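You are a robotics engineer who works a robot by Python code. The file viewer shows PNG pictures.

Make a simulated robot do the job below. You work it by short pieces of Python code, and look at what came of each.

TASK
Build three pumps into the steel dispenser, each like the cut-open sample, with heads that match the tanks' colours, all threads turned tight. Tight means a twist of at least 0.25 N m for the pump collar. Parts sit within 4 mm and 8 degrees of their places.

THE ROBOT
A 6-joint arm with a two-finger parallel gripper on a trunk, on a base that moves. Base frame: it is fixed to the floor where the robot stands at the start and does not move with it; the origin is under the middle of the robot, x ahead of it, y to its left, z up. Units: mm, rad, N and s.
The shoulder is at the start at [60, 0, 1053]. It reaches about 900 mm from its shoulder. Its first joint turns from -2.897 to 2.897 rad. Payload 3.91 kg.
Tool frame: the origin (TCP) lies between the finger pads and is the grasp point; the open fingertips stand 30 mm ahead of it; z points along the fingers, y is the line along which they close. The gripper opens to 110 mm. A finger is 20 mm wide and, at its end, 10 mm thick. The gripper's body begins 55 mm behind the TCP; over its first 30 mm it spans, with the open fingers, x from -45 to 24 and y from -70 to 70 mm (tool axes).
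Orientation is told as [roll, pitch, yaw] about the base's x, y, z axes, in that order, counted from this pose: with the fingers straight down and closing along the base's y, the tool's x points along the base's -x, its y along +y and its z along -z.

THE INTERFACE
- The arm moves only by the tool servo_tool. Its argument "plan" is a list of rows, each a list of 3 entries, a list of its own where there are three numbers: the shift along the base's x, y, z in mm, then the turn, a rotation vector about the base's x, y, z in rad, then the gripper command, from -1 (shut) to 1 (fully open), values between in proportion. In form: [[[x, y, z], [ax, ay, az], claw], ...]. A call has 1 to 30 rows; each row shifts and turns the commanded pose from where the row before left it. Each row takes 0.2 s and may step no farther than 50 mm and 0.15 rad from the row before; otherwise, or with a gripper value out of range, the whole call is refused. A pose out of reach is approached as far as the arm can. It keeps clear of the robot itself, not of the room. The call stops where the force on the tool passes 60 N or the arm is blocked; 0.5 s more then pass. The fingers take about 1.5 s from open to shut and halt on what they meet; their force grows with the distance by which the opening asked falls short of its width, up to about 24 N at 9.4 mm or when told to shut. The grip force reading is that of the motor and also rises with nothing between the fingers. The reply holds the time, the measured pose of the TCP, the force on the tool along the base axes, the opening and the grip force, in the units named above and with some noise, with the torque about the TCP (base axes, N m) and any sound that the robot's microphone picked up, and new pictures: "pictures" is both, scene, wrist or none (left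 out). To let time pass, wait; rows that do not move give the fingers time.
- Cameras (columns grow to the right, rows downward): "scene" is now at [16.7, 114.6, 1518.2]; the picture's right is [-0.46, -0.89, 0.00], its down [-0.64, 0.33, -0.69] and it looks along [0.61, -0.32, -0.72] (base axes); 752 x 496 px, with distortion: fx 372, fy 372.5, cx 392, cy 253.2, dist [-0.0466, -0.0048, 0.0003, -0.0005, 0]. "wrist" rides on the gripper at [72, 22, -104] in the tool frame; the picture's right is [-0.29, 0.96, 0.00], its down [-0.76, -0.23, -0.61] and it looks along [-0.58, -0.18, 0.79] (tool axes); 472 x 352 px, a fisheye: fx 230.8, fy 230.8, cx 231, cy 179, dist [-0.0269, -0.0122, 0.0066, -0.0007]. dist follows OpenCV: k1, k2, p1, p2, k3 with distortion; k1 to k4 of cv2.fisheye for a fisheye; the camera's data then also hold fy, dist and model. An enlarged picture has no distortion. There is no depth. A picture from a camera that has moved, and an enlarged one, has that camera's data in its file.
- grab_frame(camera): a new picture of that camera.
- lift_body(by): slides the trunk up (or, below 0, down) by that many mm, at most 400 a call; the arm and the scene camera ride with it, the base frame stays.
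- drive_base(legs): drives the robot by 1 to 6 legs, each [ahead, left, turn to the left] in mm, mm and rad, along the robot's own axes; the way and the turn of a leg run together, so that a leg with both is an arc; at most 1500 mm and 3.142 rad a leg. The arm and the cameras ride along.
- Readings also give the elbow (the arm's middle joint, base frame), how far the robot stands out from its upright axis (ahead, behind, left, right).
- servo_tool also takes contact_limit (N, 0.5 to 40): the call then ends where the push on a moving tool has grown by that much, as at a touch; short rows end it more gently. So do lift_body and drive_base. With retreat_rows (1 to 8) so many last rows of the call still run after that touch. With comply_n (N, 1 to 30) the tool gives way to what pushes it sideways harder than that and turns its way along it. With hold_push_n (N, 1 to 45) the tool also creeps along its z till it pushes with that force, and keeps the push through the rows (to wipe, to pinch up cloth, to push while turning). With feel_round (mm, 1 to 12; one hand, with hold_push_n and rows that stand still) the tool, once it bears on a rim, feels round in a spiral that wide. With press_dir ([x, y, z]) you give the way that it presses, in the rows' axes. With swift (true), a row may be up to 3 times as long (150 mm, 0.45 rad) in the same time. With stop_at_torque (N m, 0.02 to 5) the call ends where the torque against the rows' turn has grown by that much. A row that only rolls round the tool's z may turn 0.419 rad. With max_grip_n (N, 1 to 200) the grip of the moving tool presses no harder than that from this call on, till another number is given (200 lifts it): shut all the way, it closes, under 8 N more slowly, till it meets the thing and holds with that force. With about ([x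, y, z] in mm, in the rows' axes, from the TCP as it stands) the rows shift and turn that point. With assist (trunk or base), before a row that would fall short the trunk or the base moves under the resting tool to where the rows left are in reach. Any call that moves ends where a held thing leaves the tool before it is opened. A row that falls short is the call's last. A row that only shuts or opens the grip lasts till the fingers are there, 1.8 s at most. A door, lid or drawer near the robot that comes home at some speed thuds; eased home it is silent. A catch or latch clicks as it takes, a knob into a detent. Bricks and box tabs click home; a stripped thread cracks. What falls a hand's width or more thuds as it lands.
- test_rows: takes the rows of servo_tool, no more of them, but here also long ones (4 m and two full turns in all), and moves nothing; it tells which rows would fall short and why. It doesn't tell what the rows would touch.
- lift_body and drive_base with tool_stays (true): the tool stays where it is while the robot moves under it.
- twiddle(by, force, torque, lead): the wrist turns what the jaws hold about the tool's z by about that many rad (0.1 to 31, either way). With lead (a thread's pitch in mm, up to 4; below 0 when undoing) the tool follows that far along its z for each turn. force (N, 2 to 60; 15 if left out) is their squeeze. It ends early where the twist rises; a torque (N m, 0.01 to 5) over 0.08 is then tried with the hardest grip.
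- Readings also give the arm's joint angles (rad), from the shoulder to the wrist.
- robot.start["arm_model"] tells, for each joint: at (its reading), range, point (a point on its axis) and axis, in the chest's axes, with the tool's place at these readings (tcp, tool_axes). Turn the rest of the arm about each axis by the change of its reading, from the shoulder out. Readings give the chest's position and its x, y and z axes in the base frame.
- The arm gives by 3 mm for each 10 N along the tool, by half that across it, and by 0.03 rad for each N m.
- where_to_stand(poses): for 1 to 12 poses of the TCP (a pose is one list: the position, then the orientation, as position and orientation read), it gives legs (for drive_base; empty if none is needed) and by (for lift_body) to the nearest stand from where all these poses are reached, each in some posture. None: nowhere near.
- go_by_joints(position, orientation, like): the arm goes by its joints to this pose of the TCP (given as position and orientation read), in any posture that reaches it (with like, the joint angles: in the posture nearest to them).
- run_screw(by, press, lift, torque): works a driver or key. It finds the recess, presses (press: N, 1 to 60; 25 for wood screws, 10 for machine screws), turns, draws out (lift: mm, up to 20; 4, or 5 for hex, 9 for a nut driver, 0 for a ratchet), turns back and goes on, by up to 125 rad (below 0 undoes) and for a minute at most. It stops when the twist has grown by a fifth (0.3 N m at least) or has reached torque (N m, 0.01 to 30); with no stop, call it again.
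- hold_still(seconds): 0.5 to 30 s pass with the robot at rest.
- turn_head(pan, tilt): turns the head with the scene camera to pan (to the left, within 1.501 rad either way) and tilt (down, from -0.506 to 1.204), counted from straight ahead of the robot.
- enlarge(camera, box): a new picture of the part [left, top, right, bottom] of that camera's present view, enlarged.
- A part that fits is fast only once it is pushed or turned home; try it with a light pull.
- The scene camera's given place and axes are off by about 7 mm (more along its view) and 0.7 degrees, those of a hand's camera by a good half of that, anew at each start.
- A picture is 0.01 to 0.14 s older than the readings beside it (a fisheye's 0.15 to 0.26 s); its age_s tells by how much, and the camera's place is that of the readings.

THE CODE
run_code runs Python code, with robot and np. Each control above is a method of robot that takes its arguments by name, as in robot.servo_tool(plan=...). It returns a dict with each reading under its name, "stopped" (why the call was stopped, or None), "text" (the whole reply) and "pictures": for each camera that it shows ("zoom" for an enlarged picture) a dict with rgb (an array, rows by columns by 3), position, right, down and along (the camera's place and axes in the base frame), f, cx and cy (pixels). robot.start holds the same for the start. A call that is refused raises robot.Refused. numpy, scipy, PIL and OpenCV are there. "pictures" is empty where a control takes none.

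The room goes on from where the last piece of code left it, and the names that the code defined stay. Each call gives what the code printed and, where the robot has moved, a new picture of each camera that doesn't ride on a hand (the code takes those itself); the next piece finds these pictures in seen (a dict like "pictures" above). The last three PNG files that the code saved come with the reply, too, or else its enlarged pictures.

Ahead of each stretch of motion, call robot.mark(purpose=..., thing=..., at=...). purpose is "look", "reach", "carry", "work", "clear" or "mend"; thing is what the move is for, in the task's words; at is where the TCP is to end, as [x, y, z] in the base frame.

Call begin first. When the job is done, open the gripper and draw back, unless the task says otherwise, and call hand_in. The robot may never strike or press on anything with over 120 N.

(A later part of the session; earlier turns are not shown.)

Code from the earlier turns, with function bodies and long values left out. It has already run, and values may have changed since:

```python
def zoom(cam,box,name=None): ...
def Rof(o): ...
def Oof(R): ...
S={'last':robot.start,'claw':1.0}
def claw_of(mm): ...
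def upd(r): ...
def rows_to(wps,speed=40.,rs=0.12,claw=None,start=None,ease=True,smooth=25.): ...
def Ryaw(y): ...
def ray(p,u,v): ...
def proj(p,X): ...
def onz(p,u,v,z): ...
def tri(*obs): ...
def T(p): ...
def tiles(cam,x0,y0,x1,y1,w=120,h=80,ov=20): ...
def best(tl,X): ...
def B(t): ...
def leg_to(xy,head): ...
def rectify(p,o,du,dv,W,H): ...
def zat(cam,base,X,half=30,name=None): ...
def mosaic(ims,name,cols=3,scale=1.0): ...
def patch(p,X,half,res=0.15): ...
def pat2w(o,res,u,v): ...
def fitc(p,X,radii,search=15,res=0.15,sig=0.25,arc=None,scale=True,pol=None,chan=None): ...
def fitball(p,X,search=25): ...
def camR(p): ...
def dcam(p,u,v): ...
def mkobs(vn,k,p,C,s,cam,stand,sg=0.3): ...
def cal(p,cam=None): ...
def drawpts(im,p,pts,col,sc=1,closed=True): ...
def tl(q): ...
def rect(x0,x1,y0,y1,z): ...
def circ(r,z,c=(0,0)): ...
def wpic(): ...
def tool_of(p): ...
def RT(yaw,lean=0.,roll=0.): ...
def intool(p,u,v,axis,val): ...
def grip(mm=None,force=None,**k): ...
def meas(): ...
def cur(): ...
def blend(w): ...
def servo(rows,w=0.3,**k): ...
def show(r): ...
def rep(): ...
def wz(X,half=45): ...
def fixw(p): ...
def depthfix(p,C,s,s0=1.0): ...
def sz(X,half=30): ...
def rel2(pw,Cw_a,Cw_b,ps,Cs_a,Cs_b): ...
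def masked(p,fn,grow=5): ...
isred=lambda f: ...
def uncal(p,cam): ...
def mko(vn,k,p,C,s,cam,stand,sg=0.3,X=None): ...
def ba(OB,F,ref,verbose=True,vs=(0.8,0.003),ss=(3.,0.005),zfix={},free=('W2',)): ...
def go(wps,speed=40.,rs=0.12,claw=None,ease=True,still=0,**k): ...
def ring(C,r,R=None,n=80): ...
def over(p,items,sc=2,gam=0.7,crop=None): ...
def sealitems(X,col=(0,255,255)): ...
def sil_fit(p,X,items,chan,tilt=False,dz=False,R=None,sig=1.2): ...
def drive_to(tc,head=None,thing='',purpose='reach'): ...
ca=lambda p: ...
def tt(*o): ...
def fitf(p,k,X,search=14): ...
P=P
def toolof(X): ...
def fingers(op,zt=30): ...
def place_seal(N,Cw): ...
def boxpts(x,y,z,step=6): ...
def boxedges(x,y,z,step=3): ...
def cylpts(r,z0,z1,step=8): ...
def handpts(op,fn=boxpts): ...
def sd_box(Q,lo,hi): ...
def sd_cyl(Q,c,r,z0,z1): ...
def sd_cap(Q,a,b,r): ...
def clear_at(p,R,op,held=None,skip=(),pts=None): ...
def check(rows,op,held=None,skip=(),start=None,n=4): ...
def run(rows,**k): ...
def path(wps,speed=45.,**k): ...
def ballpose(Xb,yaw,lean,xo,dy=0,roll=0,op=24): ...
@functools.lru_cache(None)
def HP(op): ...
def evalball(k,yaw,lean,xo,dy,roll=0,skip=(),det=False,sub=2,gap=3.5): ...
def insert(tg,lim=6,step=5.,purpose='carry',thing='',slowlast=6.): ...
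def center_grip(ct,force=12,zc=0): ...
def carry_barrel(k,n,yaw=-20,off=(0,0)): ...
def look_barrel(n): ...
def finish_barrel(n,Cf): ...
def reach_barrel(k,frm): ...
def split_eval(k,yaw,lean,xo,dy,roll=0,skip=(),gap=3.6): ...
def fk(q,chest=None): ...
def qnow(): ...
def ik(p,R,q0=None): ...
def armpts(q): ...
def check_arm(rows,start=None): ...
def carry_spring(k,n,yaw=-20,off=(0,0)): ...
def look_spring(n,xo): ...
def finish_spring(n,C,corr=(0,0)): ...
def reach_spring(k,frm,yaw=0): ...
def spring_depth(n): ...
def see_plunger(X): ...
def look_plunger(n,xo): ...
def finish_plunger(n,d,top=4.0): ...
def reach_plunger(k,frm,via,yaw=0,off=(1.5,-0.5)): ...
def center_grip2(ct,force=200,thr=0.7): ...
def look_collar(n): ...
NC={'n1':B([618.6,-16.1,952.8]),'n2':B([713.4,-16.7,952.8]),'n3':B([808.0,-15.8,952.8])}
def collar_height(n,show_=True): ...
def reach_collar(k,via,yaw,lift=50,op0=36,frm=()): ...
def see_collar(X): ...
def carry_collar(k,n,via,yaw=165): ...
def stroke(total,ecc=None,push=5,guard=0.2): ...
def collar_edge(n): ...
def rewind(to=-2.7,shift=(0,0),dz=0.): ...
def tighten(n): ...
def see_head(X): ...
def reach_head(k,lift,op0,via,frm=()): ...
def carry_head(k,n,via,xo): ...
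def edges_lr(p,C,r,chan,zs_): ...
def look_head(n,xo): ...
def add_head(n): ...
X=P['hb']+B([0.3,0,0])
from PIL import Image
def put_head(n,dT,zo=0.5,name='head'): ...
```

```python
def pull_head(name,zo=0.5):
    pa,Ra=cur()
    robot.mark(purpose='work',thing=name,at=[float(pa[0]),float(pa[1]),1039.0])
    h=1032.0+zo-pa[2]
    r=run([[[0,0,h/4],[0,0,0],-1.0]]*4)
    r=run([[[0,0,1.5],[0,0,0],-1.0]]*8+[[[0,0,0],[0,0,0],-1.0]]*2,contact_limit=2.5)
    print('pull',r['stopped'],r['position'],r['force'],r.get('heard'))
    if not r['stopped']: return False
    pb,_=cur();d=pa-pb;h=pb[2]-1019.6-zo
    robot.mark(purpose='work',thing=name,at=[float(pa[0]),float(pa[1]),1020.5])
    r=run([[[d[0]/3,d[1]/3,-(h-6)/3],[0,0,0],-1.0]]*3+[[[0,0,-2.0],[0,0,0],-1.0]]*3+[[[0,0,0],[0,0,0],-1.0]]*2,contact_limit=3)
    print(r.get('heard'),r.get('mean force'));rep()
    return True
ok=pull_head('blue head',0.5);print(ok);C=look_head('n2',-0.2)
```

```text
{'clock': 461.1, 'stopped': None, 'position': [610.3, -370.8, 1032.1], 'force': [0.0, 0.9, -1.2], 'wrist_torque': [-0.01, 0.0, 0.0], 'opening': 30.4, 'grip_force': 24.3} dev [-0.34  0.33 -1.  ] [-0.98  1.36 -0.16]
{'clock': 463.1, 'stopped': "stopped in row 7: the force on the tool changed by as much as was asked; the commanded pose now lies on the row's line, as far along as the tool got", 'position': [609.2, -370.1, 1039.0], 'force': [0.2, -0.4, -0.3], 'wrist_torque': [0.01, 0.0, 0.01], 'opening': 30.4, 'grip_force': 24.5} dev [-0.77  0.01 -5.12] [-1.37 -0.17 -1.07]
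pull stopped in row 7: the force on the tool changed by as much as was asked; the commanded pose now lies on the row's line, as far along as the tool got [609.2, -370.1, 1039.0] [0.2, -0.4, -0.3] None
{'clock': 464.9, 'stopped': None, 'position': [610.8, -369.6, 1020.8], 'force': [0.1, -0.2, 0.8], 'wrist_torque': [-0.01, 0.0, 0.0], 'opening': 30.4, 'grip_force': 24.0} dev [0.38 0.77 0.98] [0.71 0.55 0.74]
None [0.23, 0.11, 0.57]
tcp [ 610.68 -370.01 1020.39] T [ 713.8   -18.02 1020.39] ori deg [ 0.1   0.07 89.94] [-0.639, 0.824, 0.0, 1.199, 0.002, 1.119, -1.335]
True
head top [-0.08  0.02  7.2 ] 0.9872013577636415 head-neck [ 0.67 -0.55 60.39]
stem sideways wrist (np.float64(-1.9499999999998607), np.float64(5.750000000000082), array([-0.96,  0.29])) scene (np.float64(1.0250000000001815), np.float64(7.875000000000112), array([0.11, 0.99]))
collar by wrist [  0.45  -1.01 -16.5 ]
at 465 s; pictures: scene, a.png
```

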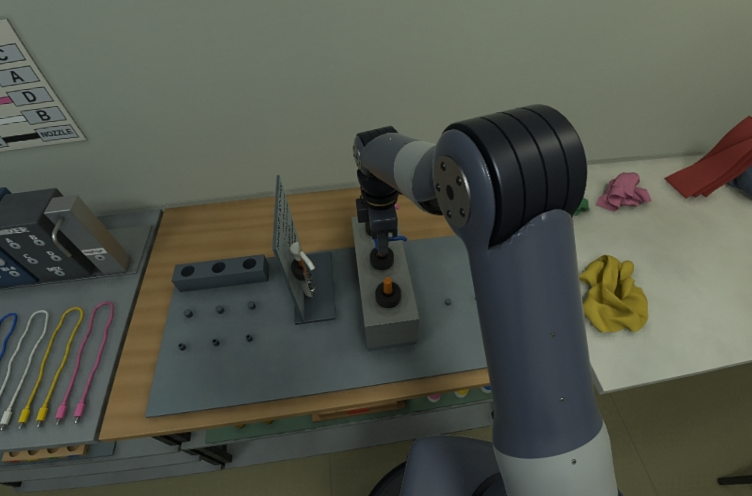

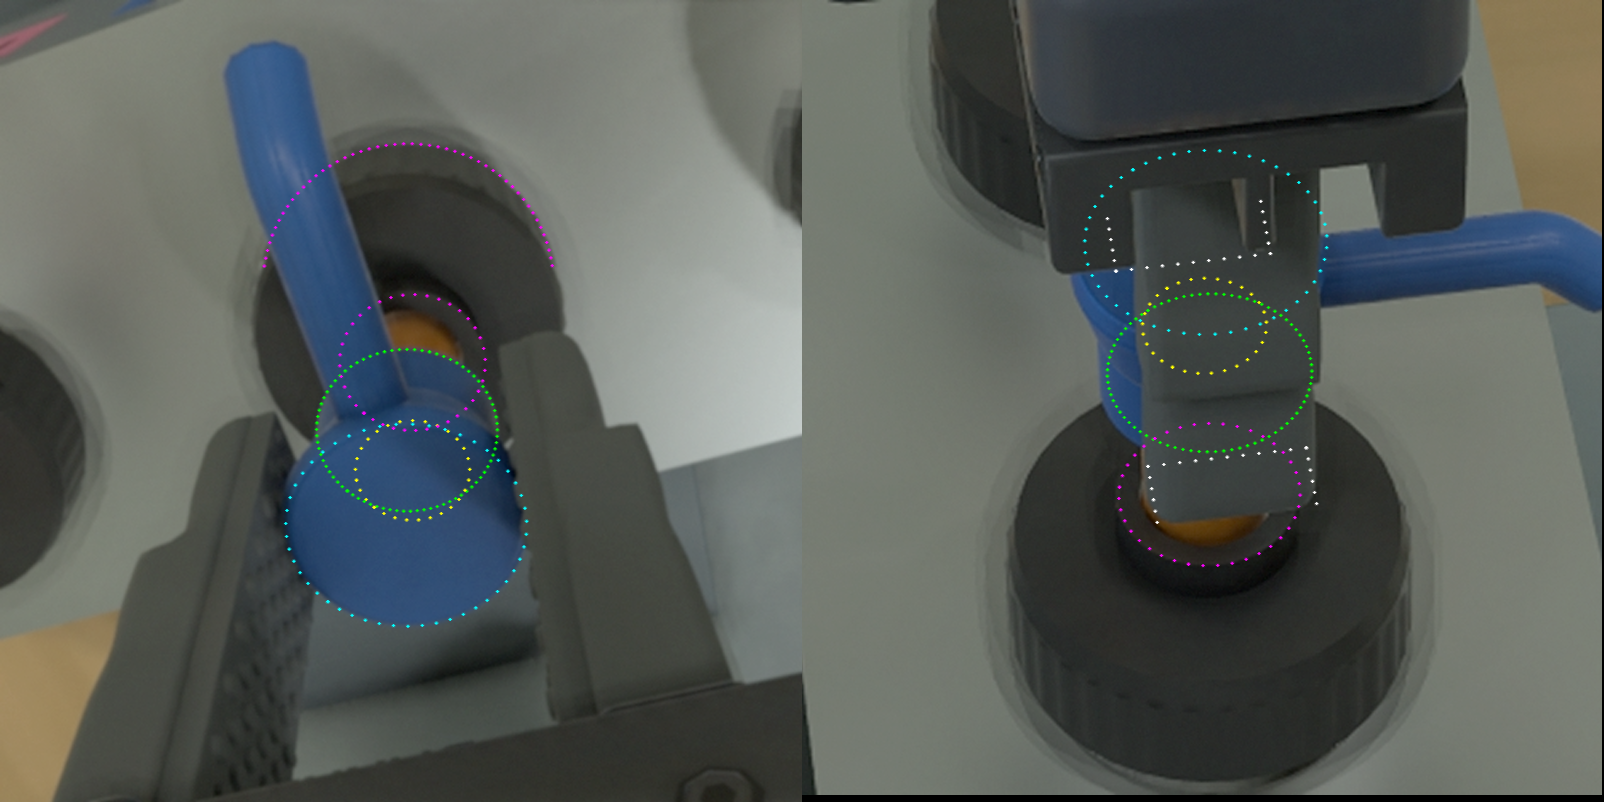

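```python
add_head('n2')
pa,Ra=cur()
X=P['hy']+B([0.3,0,0]);tg=X+[0,0,7.2]
rows=path([(pa+[0,0,48],Ra,20),(B([685,-170,1030]),None,80),(tg+[0,0,55],RT(0),25),(tg,None)],claw=lambda f:claw_of(48),still=2)
c=min(check(rows[:6],48),check(rows,48,skip=('mat',)))
t=robot.test_rows(plan=rows[:30])['text'];print(t)
if c>3.5 and 'every row' in t:
    robot.mark(purpose='clear',thing='blue head',at=(pa+[0,0,45]).tolist())
    r=grip(48)
    robot.mark(purpose='reach',thing='yellow head',at=tg.tolist())
    r=run(rows);print(r.get('heard'));rep();ct=see_head(X)
```

```text
clearance [('Hn2', (7.8, 0)), ('stemn2', (14.9, 0)), ('Hn2s', (17.8, 0)), ('n2', (32.5, 0))] rows 6
clearance [('hy', (7.2, 15)), ('Hn2', (7.8, 0)), ('stemn2', (14.9, 0)), ('hys', (17.4, 19))] rows 20
every row is in reach
{'clock': 465.4, 'stopped': None, 'position': [611.9, -370.1, 1020.1], 'force': [-0.8, 0.1, 0.6], 'wrist_torque': [0.01, 0.01, 0.04], 'opening': 48.3, 'grip_force': 0.0} dev [ 0.05 -0.18 -0.48] [ 1.2   1.75 -0.22]
{'clock': 469.5, 'stopped': None, 'position': [415.4, -603.6, 842.3], 'force': [-0.6, 0.3, -0.3], 'wrist_torque': [-0.01, -0.01, 0.0], 'opening': 48.3, 'grip_force': 0.0} dev [ 1.16 -0.05  0.75] [-1.82 -3.16  5.23]
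None
tcp [ 414.09 -603.24  841.63] T [ 658.94 -318.07  841.63] ori deg [ 0.04 -0.07  0.09] [-0.044, 1.087, 0.0, 1.374, 0.003, 0.677, -0.368]
head [ 0.77 -0.59  7.28] 1.006689042520912 [ 1.23 -0.45  6.55]
at 470 s; pictures: scene, a.png
```

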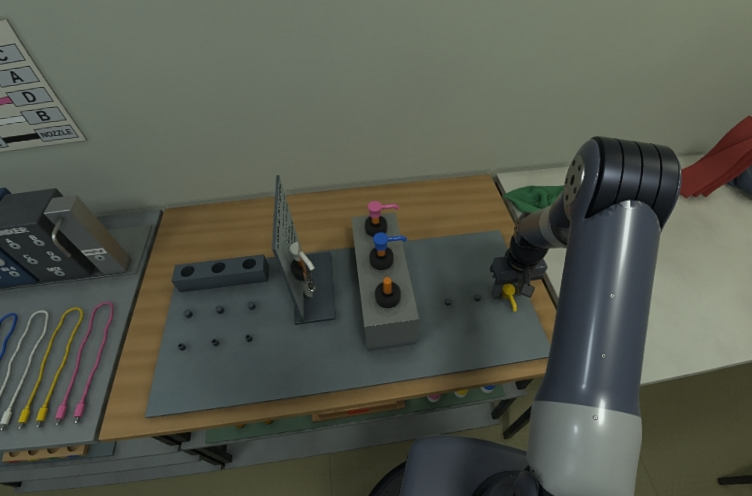

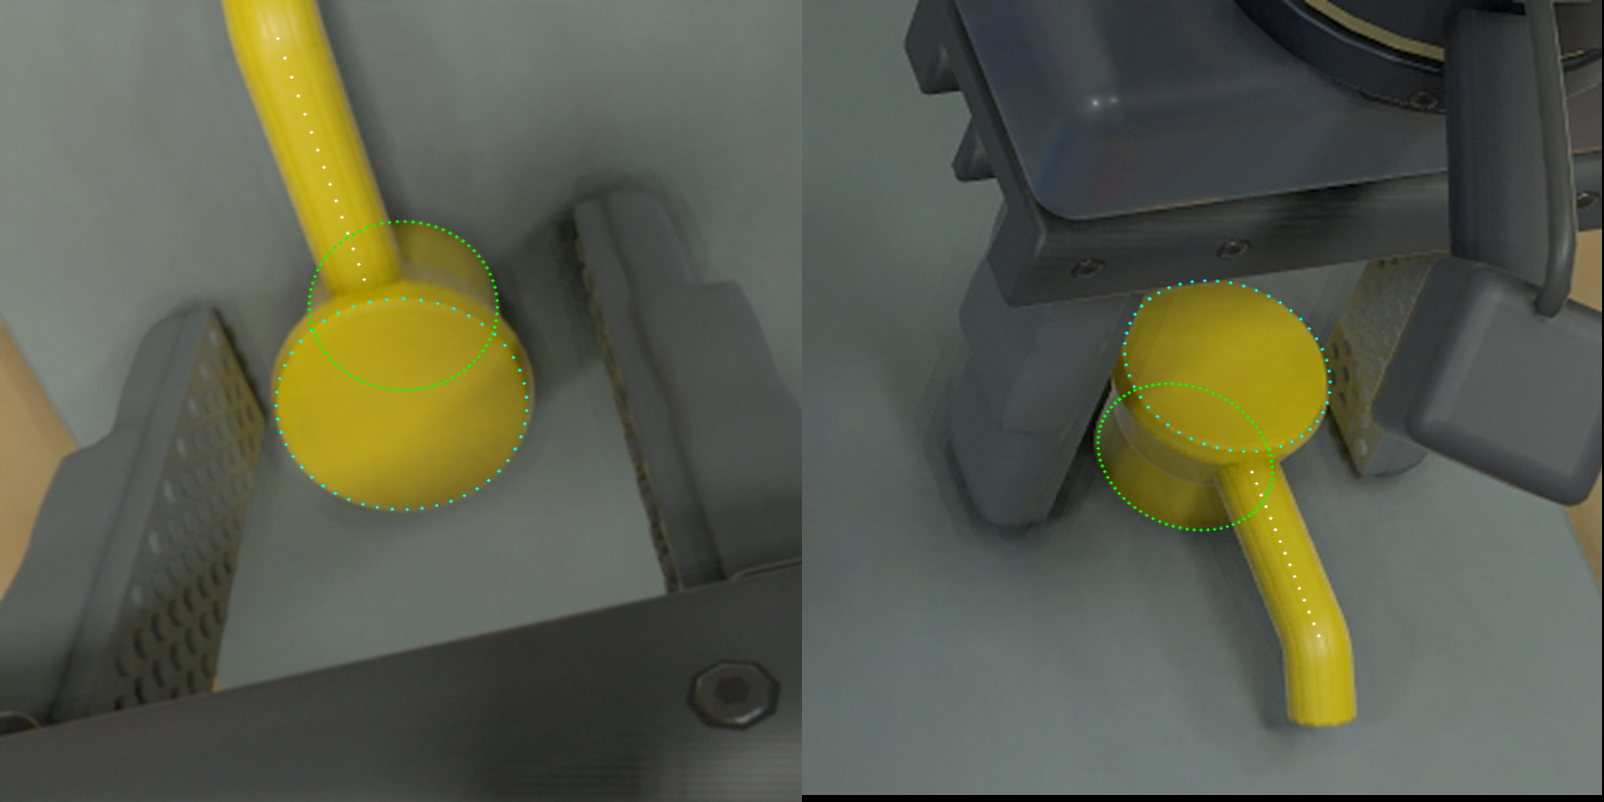

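```python
robot.mark(purpose='reach',thing='yellow head',at=cur()[0].tolist())
r=center_grip2([0,0],200)
ct=see_head(X)
if 29<r['opening']<32 and abs(ct[0])<2:
    C=carry_head('hy','n1',[(B([622,-150,1045]),None,70)],float(ct[0]))
xo_y=float(ct[0])
```

```text
{'clock': 470.3, 'stopped': None, 'position': [414.0, -604.6, 842.5], 'force': [-1.4, -1.1, 1.7], 'wrist_torque': [-0.07, 0.06, 0.03], 'opening': 30.5, 'grip_force': 23.9} dev [ 0.13 -0.92  0.76] [-0.36 -0.48 -4.72]
head [ 1.   -0.04  7.51] 1.0044927993364143 [1.31 0.06 7.01]
clearance [('stemn1', (8.0, 18)), ('n1', (40.5, 16)), ('Hn2', (50.1, 16)), ('n2', (60.7, 18))] rows 19
{'clock': 474.2, 'stopped': None, 'position': [528.3, -320.8, 1036.6], 'force': [-0.2, 0.4, -0.4], 'wrist_torque': [0.0, -0.01, 0.01], 'opening': 30.5, 'grip_force': 23.8} dev [-0.13  0.44 -0.77] [-0.67  1.69 -1.9 ]
tcp [ 528.84 -320.54 1037.27] T [ 618.2   -15.7  1037.27] ori deg [ 0.02  0.02 89.97] [-0.696, 0.59, 0.0, 1.555, 0.0, 0.995, -1.274]
head top [ 0.9  -0.09  7.2 ] 0.9912653770750797 head-neck [-0.02  0.2  77.27]
stem sideways wrist (np.float64(-0.5749999999998412), np.float64(8.325000000000118), array([-0.95,  0.31])) scene (np.float64(0.3250000000001716), np.float64(7.175000000000102), array([0.13, 0.99]))
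collar by wrist [  0.82  -1.54 -16.5 ]
at 474 s; pictures: scene, a.png
```

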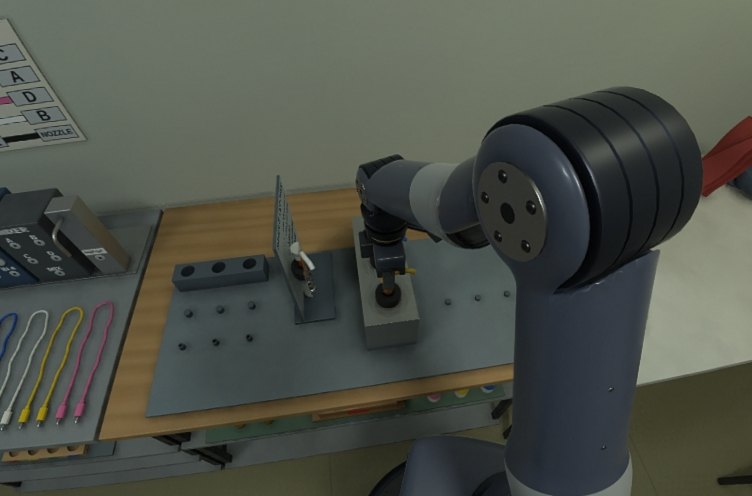

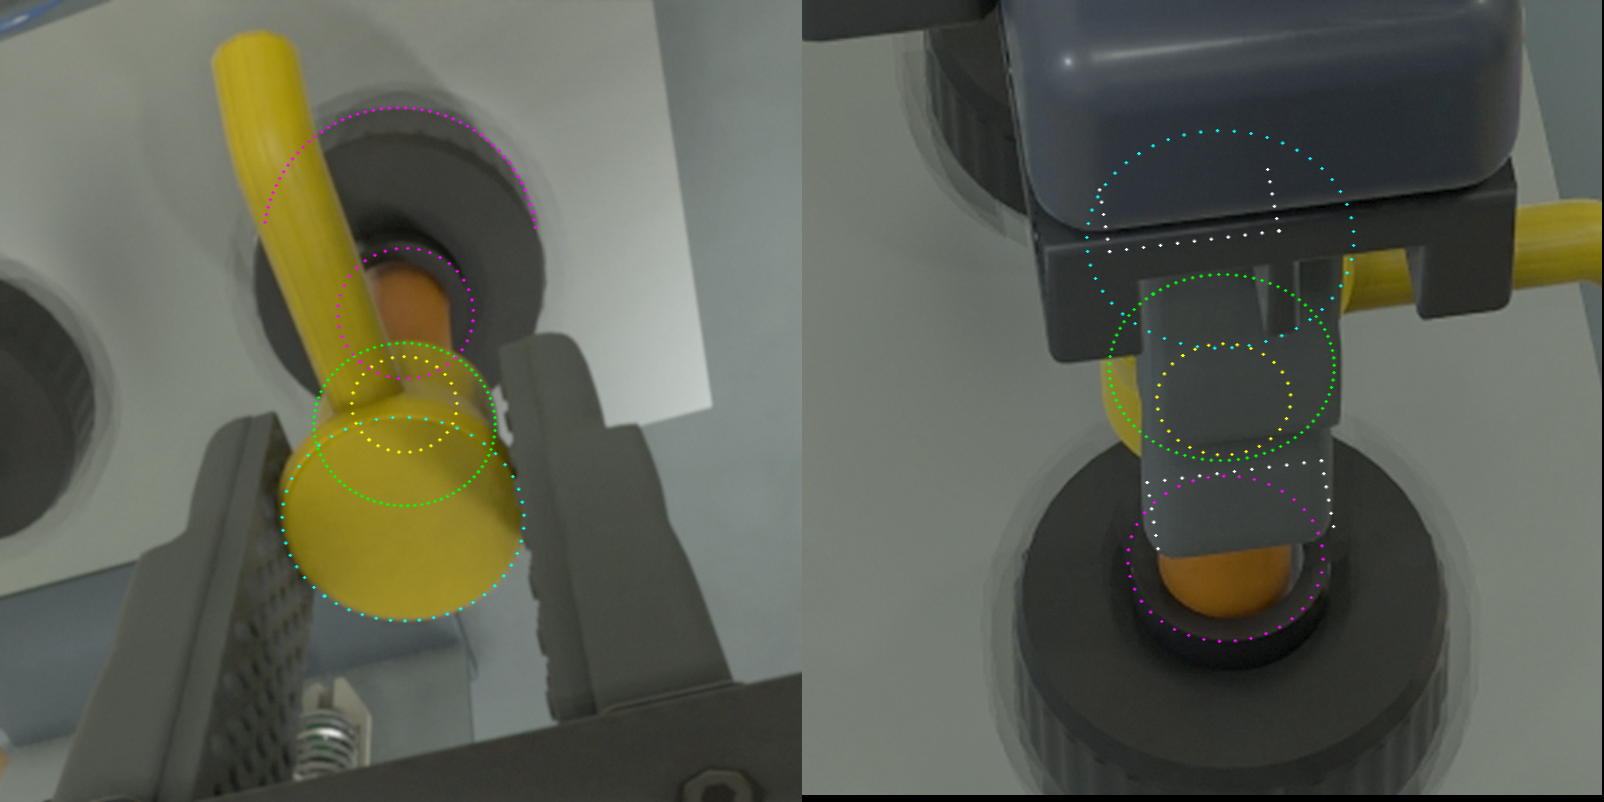

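```python
r=put_head('n1',[0.5,-0.9],0.3,'yellow head');rep();C=look_head('n1',xo_y)
```

```text
{'clock': 475.7, 'stopped': None, 'position': [529.4, -322.3, 1027.2], 'force': [-0.4, 0.2, 4.7], 'wrist_torque': [0.03, 0.01, -0.01], 'opening': 30.5, 'grip_force': 23.9} dev [ 0.22 -0.4   1.54] [-0.82 -0.64 -2.35]
entered to 1027.2 None
{'clock': 477.7, 'stopped': None, 'position': [530.2, -322.5, 1020.4], 'force': [-0.9, 0.1, 13.7], 'wrist_torque': [-0.02, 0.01, 0.01], 'opening': 30.5, 'grip_force': 24.1} dev [ 0.22 -0.4   1.54] [-0.82 -0.64 -2.35]
heard snap [-1.0, -0.32, 13.22]
tcp [ 528.9  -321.69 1015.26] T [ 618.82  -16.67 1015.26] ori deg [ 0.    0.03 89.93] [-0.695, 0.623, 0.0, 1.566, 0.0, 0.949, -1.278]
head top [ 0.91 -0.1   7.2 ] 0.9909027264786565 head-neck [ 0.62 -0.79 55.26]
stem sideways wrist (np.float64(-0.7499999999998437), np.float64(10.750000000000153), array([-0.96,  0.29])) scene (np.float64(3.4000000000002153), np.float64(7.400000000000105), array([0.13, 0.99]))
collar by wrist [ -0.3   -2.92 -16.5 ]
at 478 s; pictures: scene, a.png
```

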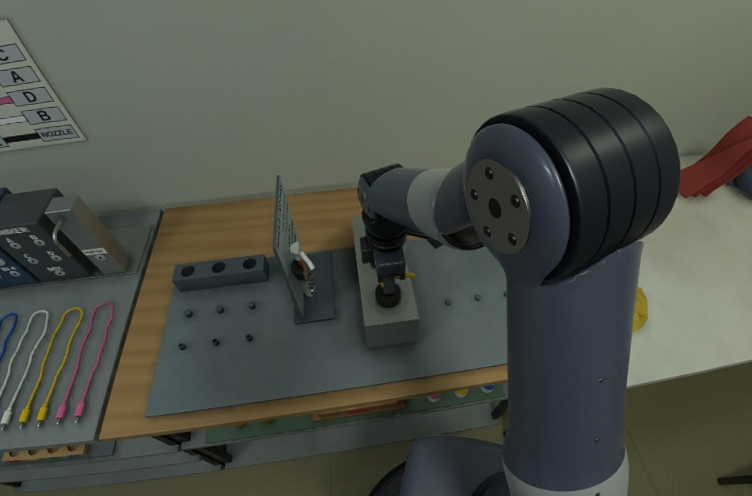

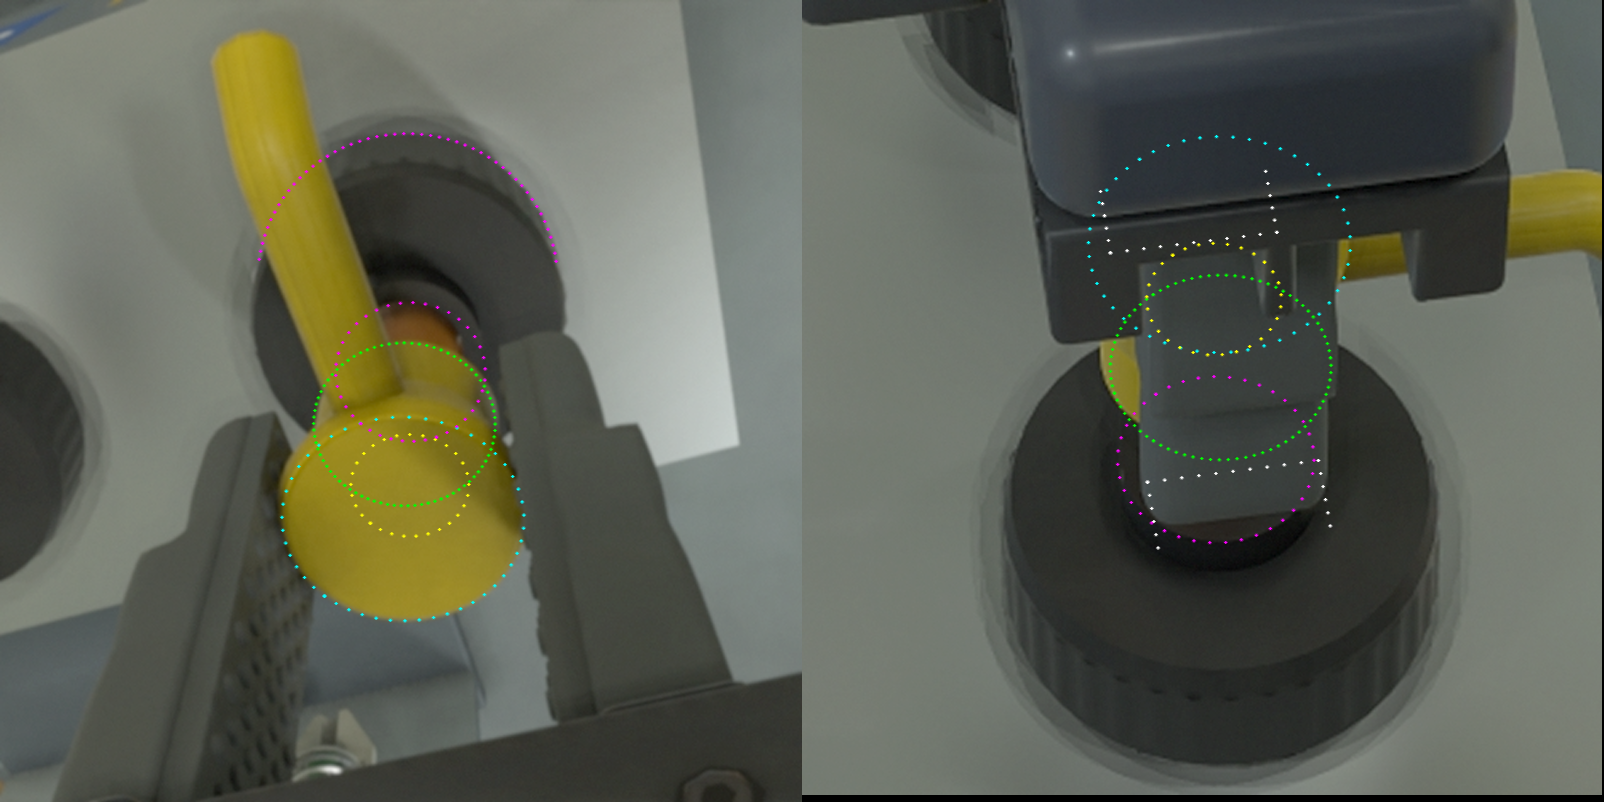

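```python
ok=pull_head('yellow head',0.3);print(ok);C=look_head('n1',xo_y)
add_head('n1')
pa,Ra=cur()
for tgT,yaw in [([560,-200,1100],60),([540,-220,1090],45)]:
    rows=path([(pa+[0,0,55],Ra,25),(B(tgT),RT(yaw))],claw=lambda f:claw_of(48 if f<0.35 else 80),still=2)
    print(check(rows[:5],48),check(rows[4:],80,start=(pa+np.sum([r_[0] for r_ in rows[:4]],0),Ra)),robot.test_rows(plan=rows)['text'])
```

```text
{'clock': 478.8, 'stopped': None, 'position': [530.0, -322.2, 1032.3], 'force': [0.5, 0.4, 0.6], 'wrist_torque': [-0.03, -0.03, 0.0], 'opening': 30.5, 'grip_force': 24.0} dev [ 0.68  0.2  -0.48] [-0.88 -1.56 -0.64]
{'clock': 480.6, 'stopped': "stopped in row 6: the force on the tool changed by as much as was asked; the commanded pose now lies on the row's line, as far along as the tool got", 'position': [529.4, -321.4, 1038.8], 'force': [0.1, -0.2, -0.9], 'wrist_torque': [0.02, -0.03, 0.02], 'opening': 30.5, 'grip_force': 23.8} dev [-0.29  0.64 -5.32] [-1.13 -0.82 -1.24]
pull stopped in row 6: the force on the tool changed by as much as was asked; the commanded pose now lies on the row's line, as far along as the tool got [529.4, -321.4, 1038.8] [0.1, -0.2, -0.9] None
{'clock': 482.6, 'stopped': "stopped in row 8: the force on the tool changed by as much as was asked; the commanded pose now lies on the row's line, as far along as the tool got", 'position': [529.6, -321.6, 1021.3], 'force': [-0.5, -0.4, -0.9], 'wrist_torque': [0.0, 0.01, 0.03], 'opening': 30.5, 'grip_force': 24.1} dev [0.07 0.57 0.97] [0.91 1.85 0.54]
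None [-1.02, 0.71, 1.63]
tcp [ 528.97 -321.12 1020.87] T [ 618.6   -16.14 1020.87] ori deg [ 0.02  0.07 89.88] [-0.695, 0.62, 0.0, 1.567, 0.0, 0.955, -1.278]
True
head top [ 0.91 -0.09  7.2 ] 0.9903302540697573 head-neck [ 0.39 -0.26 60.87]
stem sideways wrist (np.float64(0.07500000000016804), np.float64(11.27500000000016), array([-0.95,  0.3 ])) scene (np.float64(2.525000000000203), np.float64(8.025000000000114), array([0.13, 0.99]))
collar by wrist [  0.41  -1.09 -16.5 ]
clearance [('Hn1', (8.2, 0)), ('stemn1', (14.9, 0)), ('Hn1s', (18.4, 0)), ('n1', (33.2, 0))] rows 5
clearance [('Hn1s', (56.3, 0)), ('Hn1', (81.1, 0)), ('Hn2s', (89.4, 0)), ('stemn1', (96.9, 0))] rows 7
8.2 56.3 every row is in reach
clearance [('Hn1', (8.2, 0)), ('stemn1', (14.9, 0)), ('Hn1s', (18.4, 0)), ('n1', (32.6, 0))] rows 5
clearance [('Hn1s', (43.7, 0)), ('Hn1', (56.3, 0)), ('stemn1', (72.9, 0)), ('Hn2s', (77.6, 0))] rows 9
8.2 43.7 every row is in reach
at 483 s; pictures: scene, a.png
```

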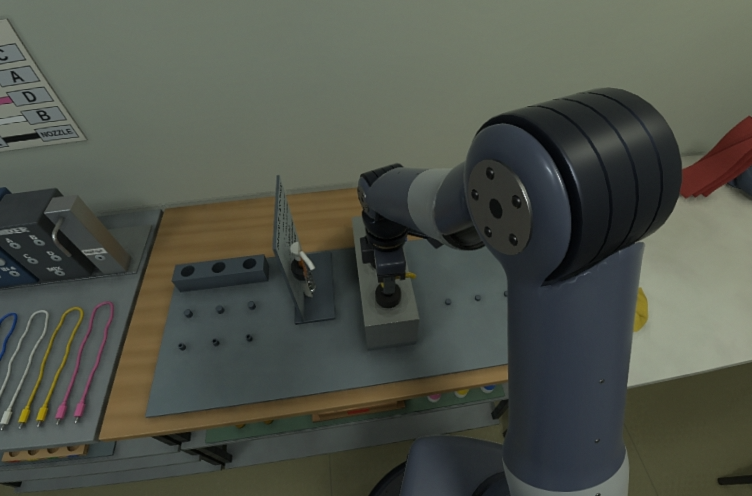

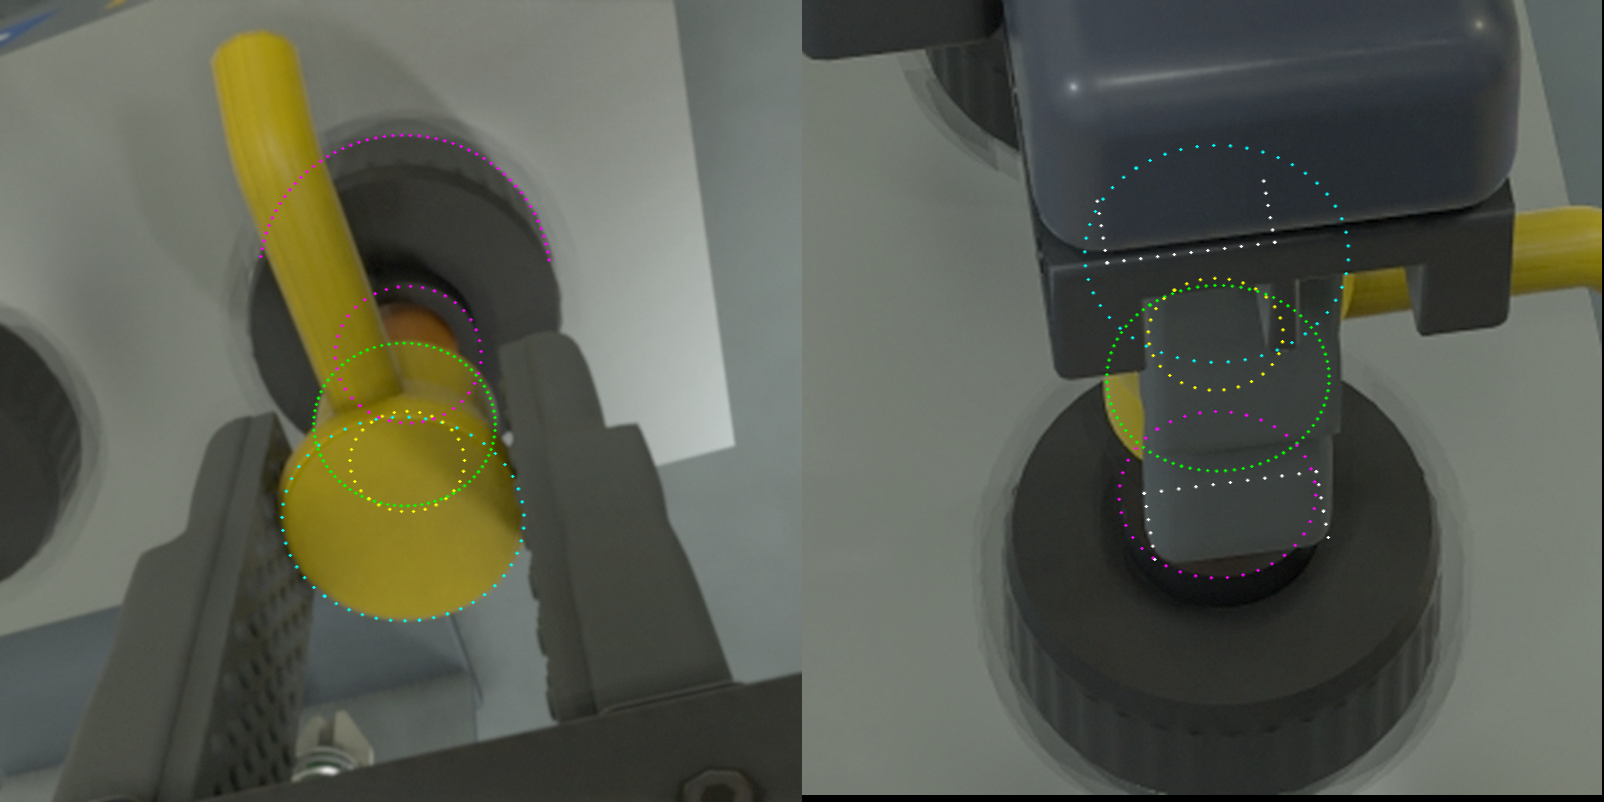

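```python
pa,Ra=cur();tg=B([640,-190,1110])
rows=path([(pa+[0,0,55],Ra,25),(tg,Ra)],claw=lambda f:claw_of(48 if f<0.35 else 100),still=3)
print(check(rows[:5],48),check(rows[3:],100,start=(pa+np.sum([r_[0] for r_ in rows[:3]],0),Ra)),[round(r_[2],2) for r_ in rows],robot.test_rows(plan=rows)['text'])
robot.mark(purpose='clear',thing='yellow head',at=tg.tolist())
r=grip(48);r=run(rows);print(r.get('heard'));rep()
ims=[]
for n in ('n1','n2','n3'):
    X=np.r_[NC[n][:2],1012.8]
    zs=sz(np.r_[NC[n][:2],985.]+B([0,-15,0]),26)
    its=[(ring(X,15,n=50),(0,255,255)),(ring(X-[0,0,25.5],13),(0,255,0)),(ring(np.r_[NC[n][:2],963.6],11.8,n=40),(255,0,255))]
    ims.append(over(zs,its,1.0,0.7))
print([np.shape(i) for i in ims])
mosaic([i[:,50:700] for i in ims],'a.png')
w=robot.grab_frame(camera='wrist')['pictures']['wrist']['rgb']
Image.fromarray(w).resize((1180,880),Image.LANCZOS).save('b.png')
```

```text
clearance [('Hn1', (8.2, 0)), ('stemn1', (14.9, 0)), ('Hn1s', (18.4, 0)), ('n1', (32.9, 0))] rows 5
clearance [('Hn2', (50.5, 0)), ('Hn2s', (50.9, 0)), ('Hn1', (57.8, 0)), ('Hn1s', (60.0, 0))] rows 9
8.2 50.5 [-0.13, -0.13, -0.13, 0.82, 0.82, 0.82, 0.82, 0.82, 0.82, 0.82, 0.82, 0.82] every row is in reach
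{'clock': 483.2, 'stopped': None, 'position': [529.5, -321.4, 1021.7], 'force': [0.0, -0.3, 0.2], 'wrist_torque': [0.0, 0.03, 0.01], 'opening': 48.3, 'grip_force': 0.0} dev [-0.17  0.18  0.36] [-0.19  0.6   0.07]
{'clock': 485.7, 'stopped': None, 'position': [461.6, -483.3, 1109.6], 'force': [1.5, 0.9, -0.4], 'wrist_torque': [0.03, 0.0, -0.02], 'opening': 99.4, 'grip_force': 0.0} dev [ 0.02 -0.18 -0.02] [ 1.13 -2.32  0.11]
None
tcp [ 461.19 -482.66 1110.1 ] T [ 639.96 -190.02 1110.1 ] ori deg [-0.    0.04 89.88] [-0.298, 0.496, 0.0, 1.447, 0.002, 1.197, -1.674]
[(497, 752, 3), (497, 752, 3), (497, 752, 3)]
at 486 s; pictures: scene, a.png, b.png
```

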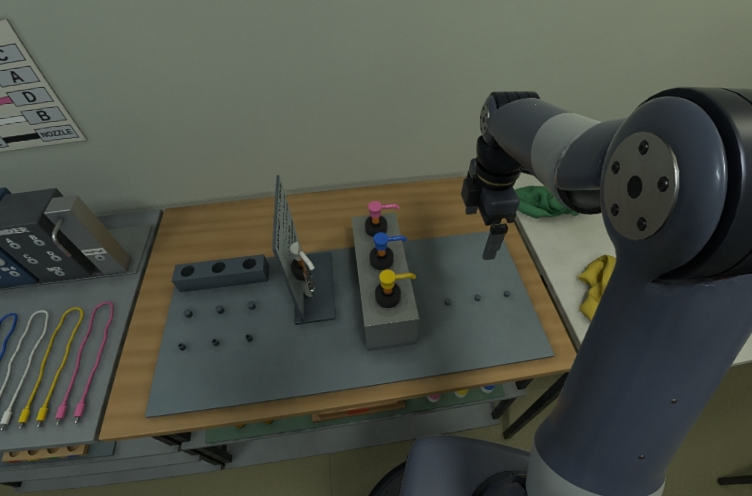

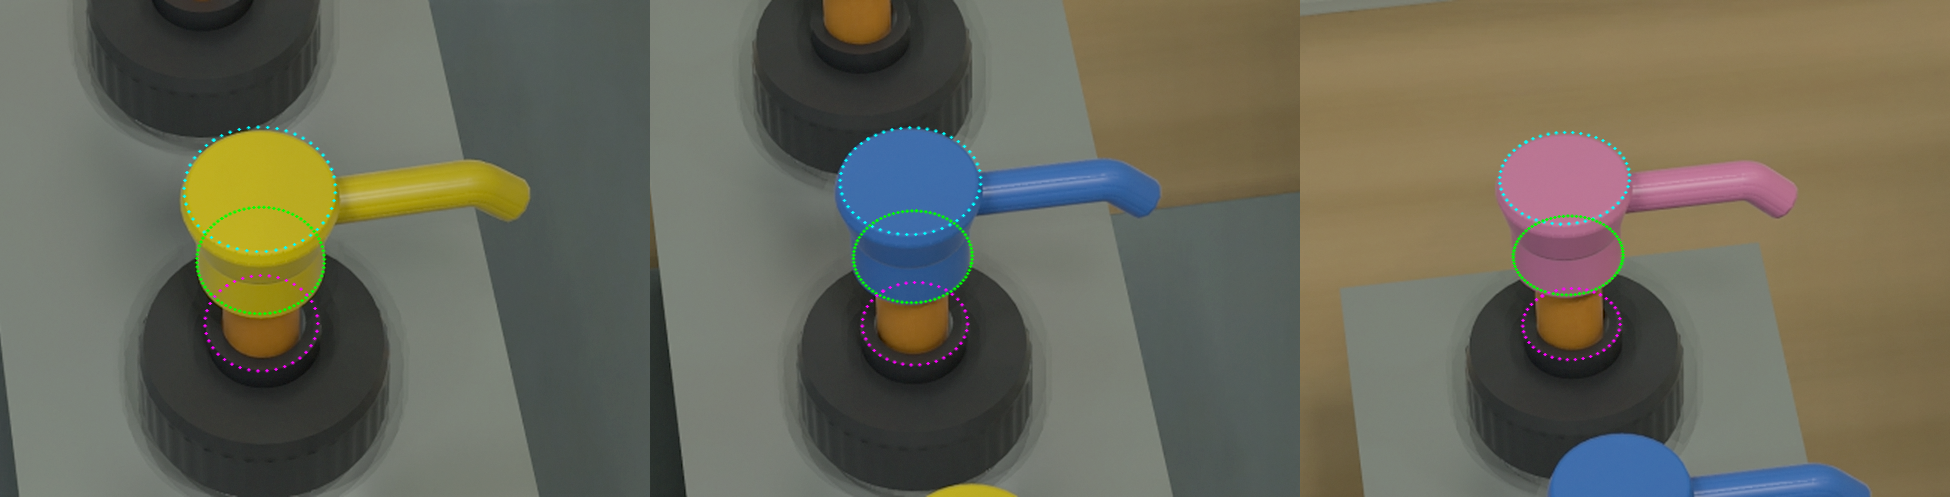

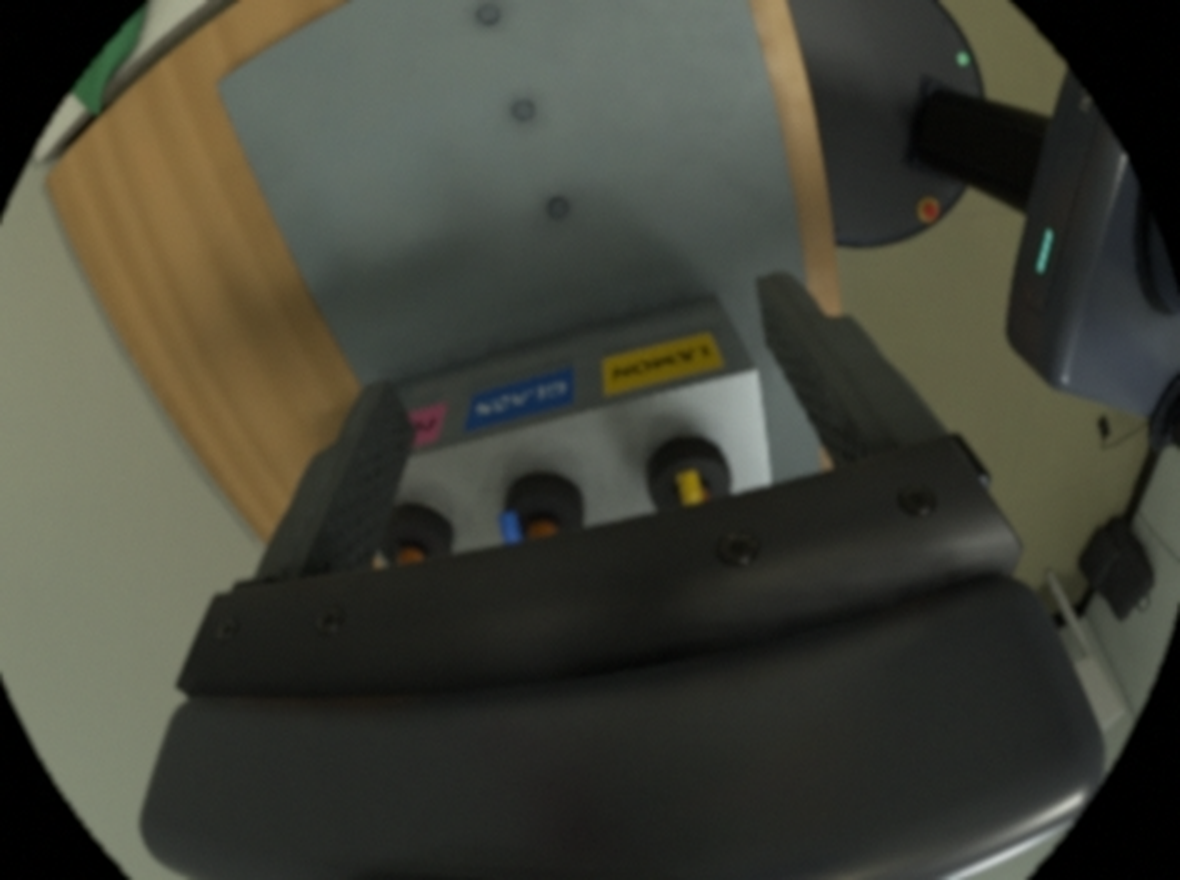

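```python
z1=robot.enlarge(camera='scene',box=[255,170,435,350])['pictures']['zoom']['rgb']
z2=robot.enlarge(camera='scene',box=[130,170,590,440])['pictures']['zoom']['rgb']
z3=robot.enlarge(camera='scene',box=[265,228,345,308])['pictures']['zoom']['rgb']
for nm,z in (('a.png',z1),('b.png',z2),('c.png',z3)):
    im=Image.fromarray(z);im.resize((int(im.width*1.6),int(im.height*1.6)),Image.LANCZOS).save(nm)
```

```text
at 486 s; pictures: a.png, b.png, c.png
```

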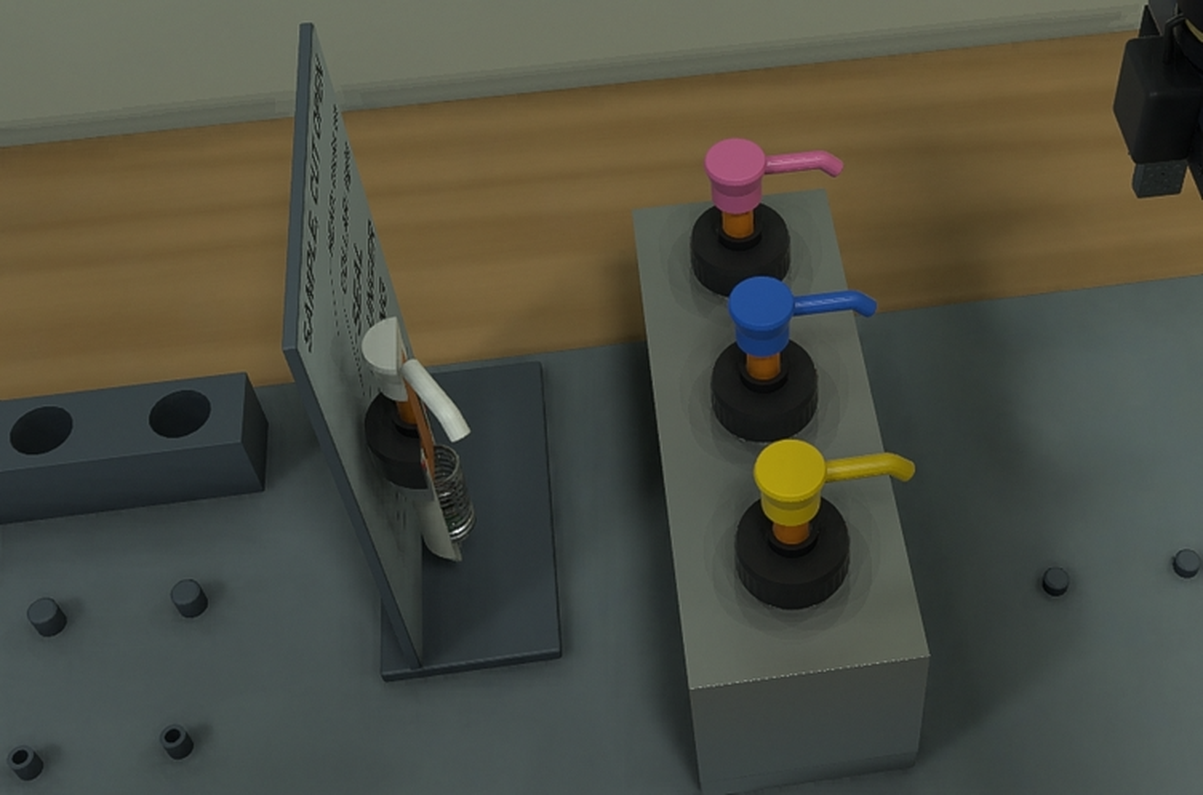

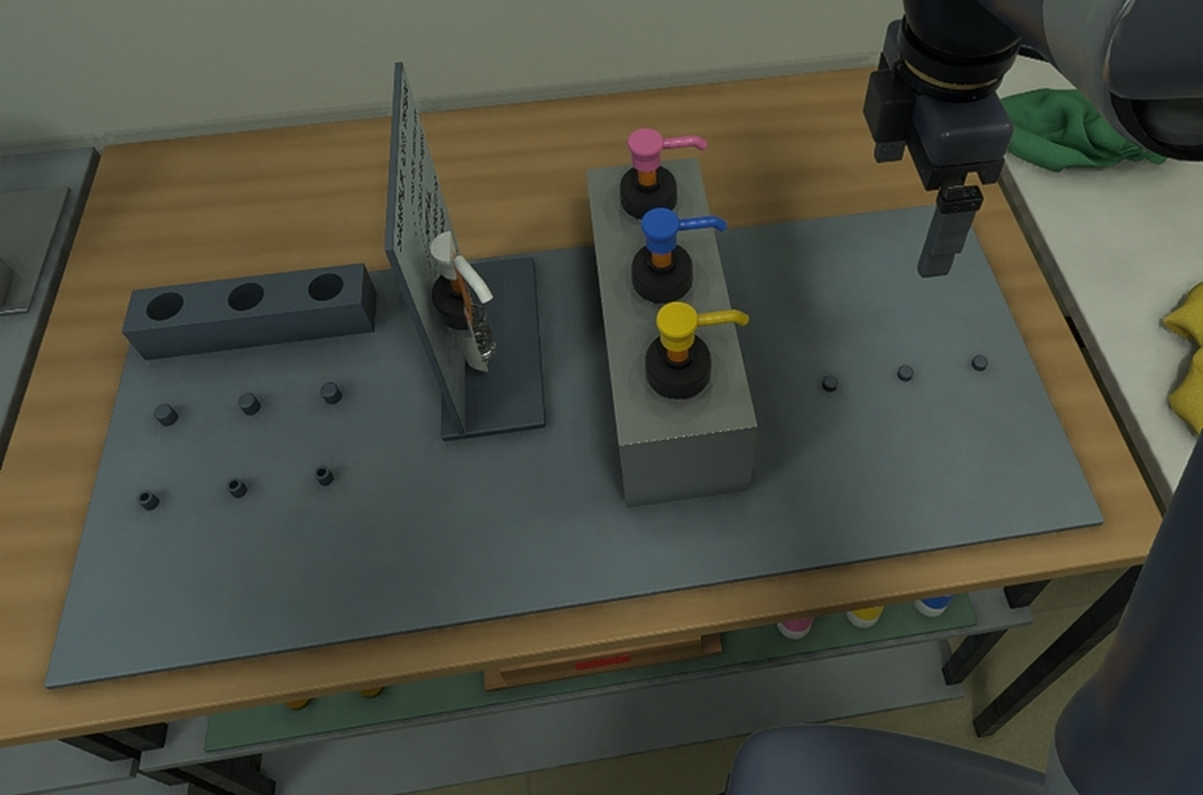

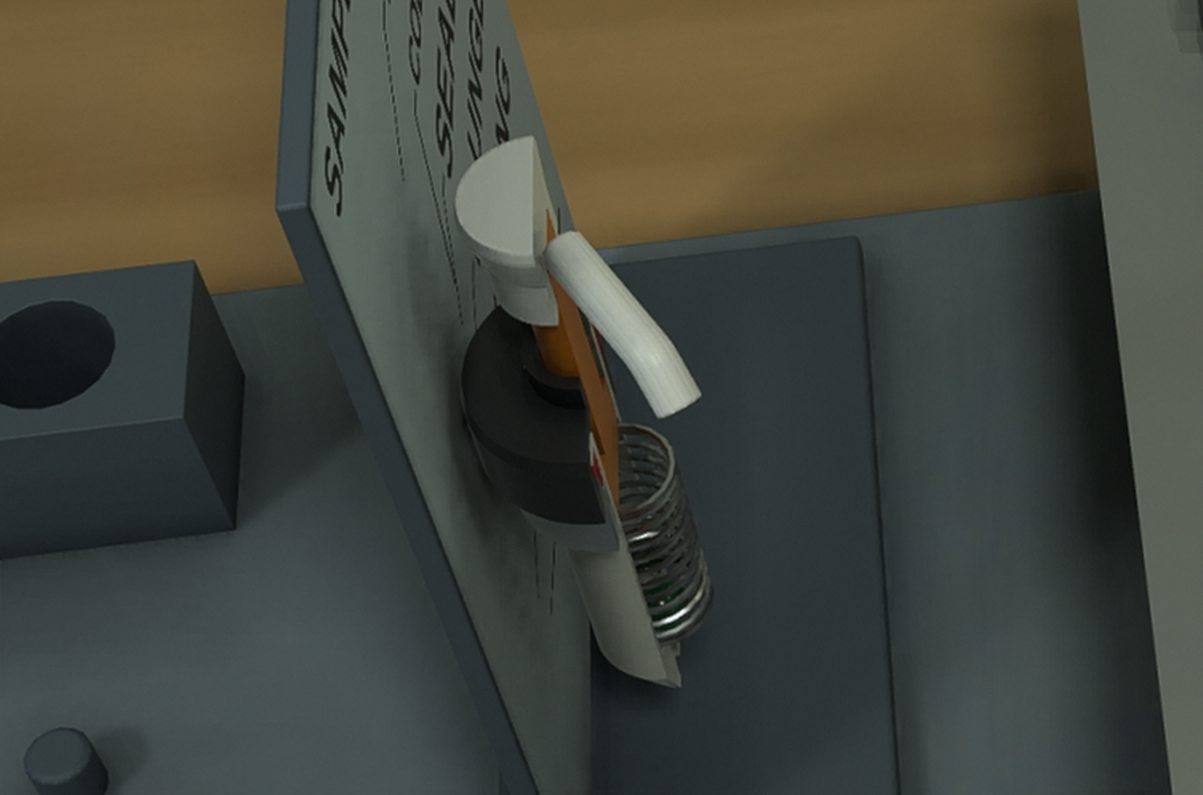

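Request:
hand_in()

```text
Handed in.
```

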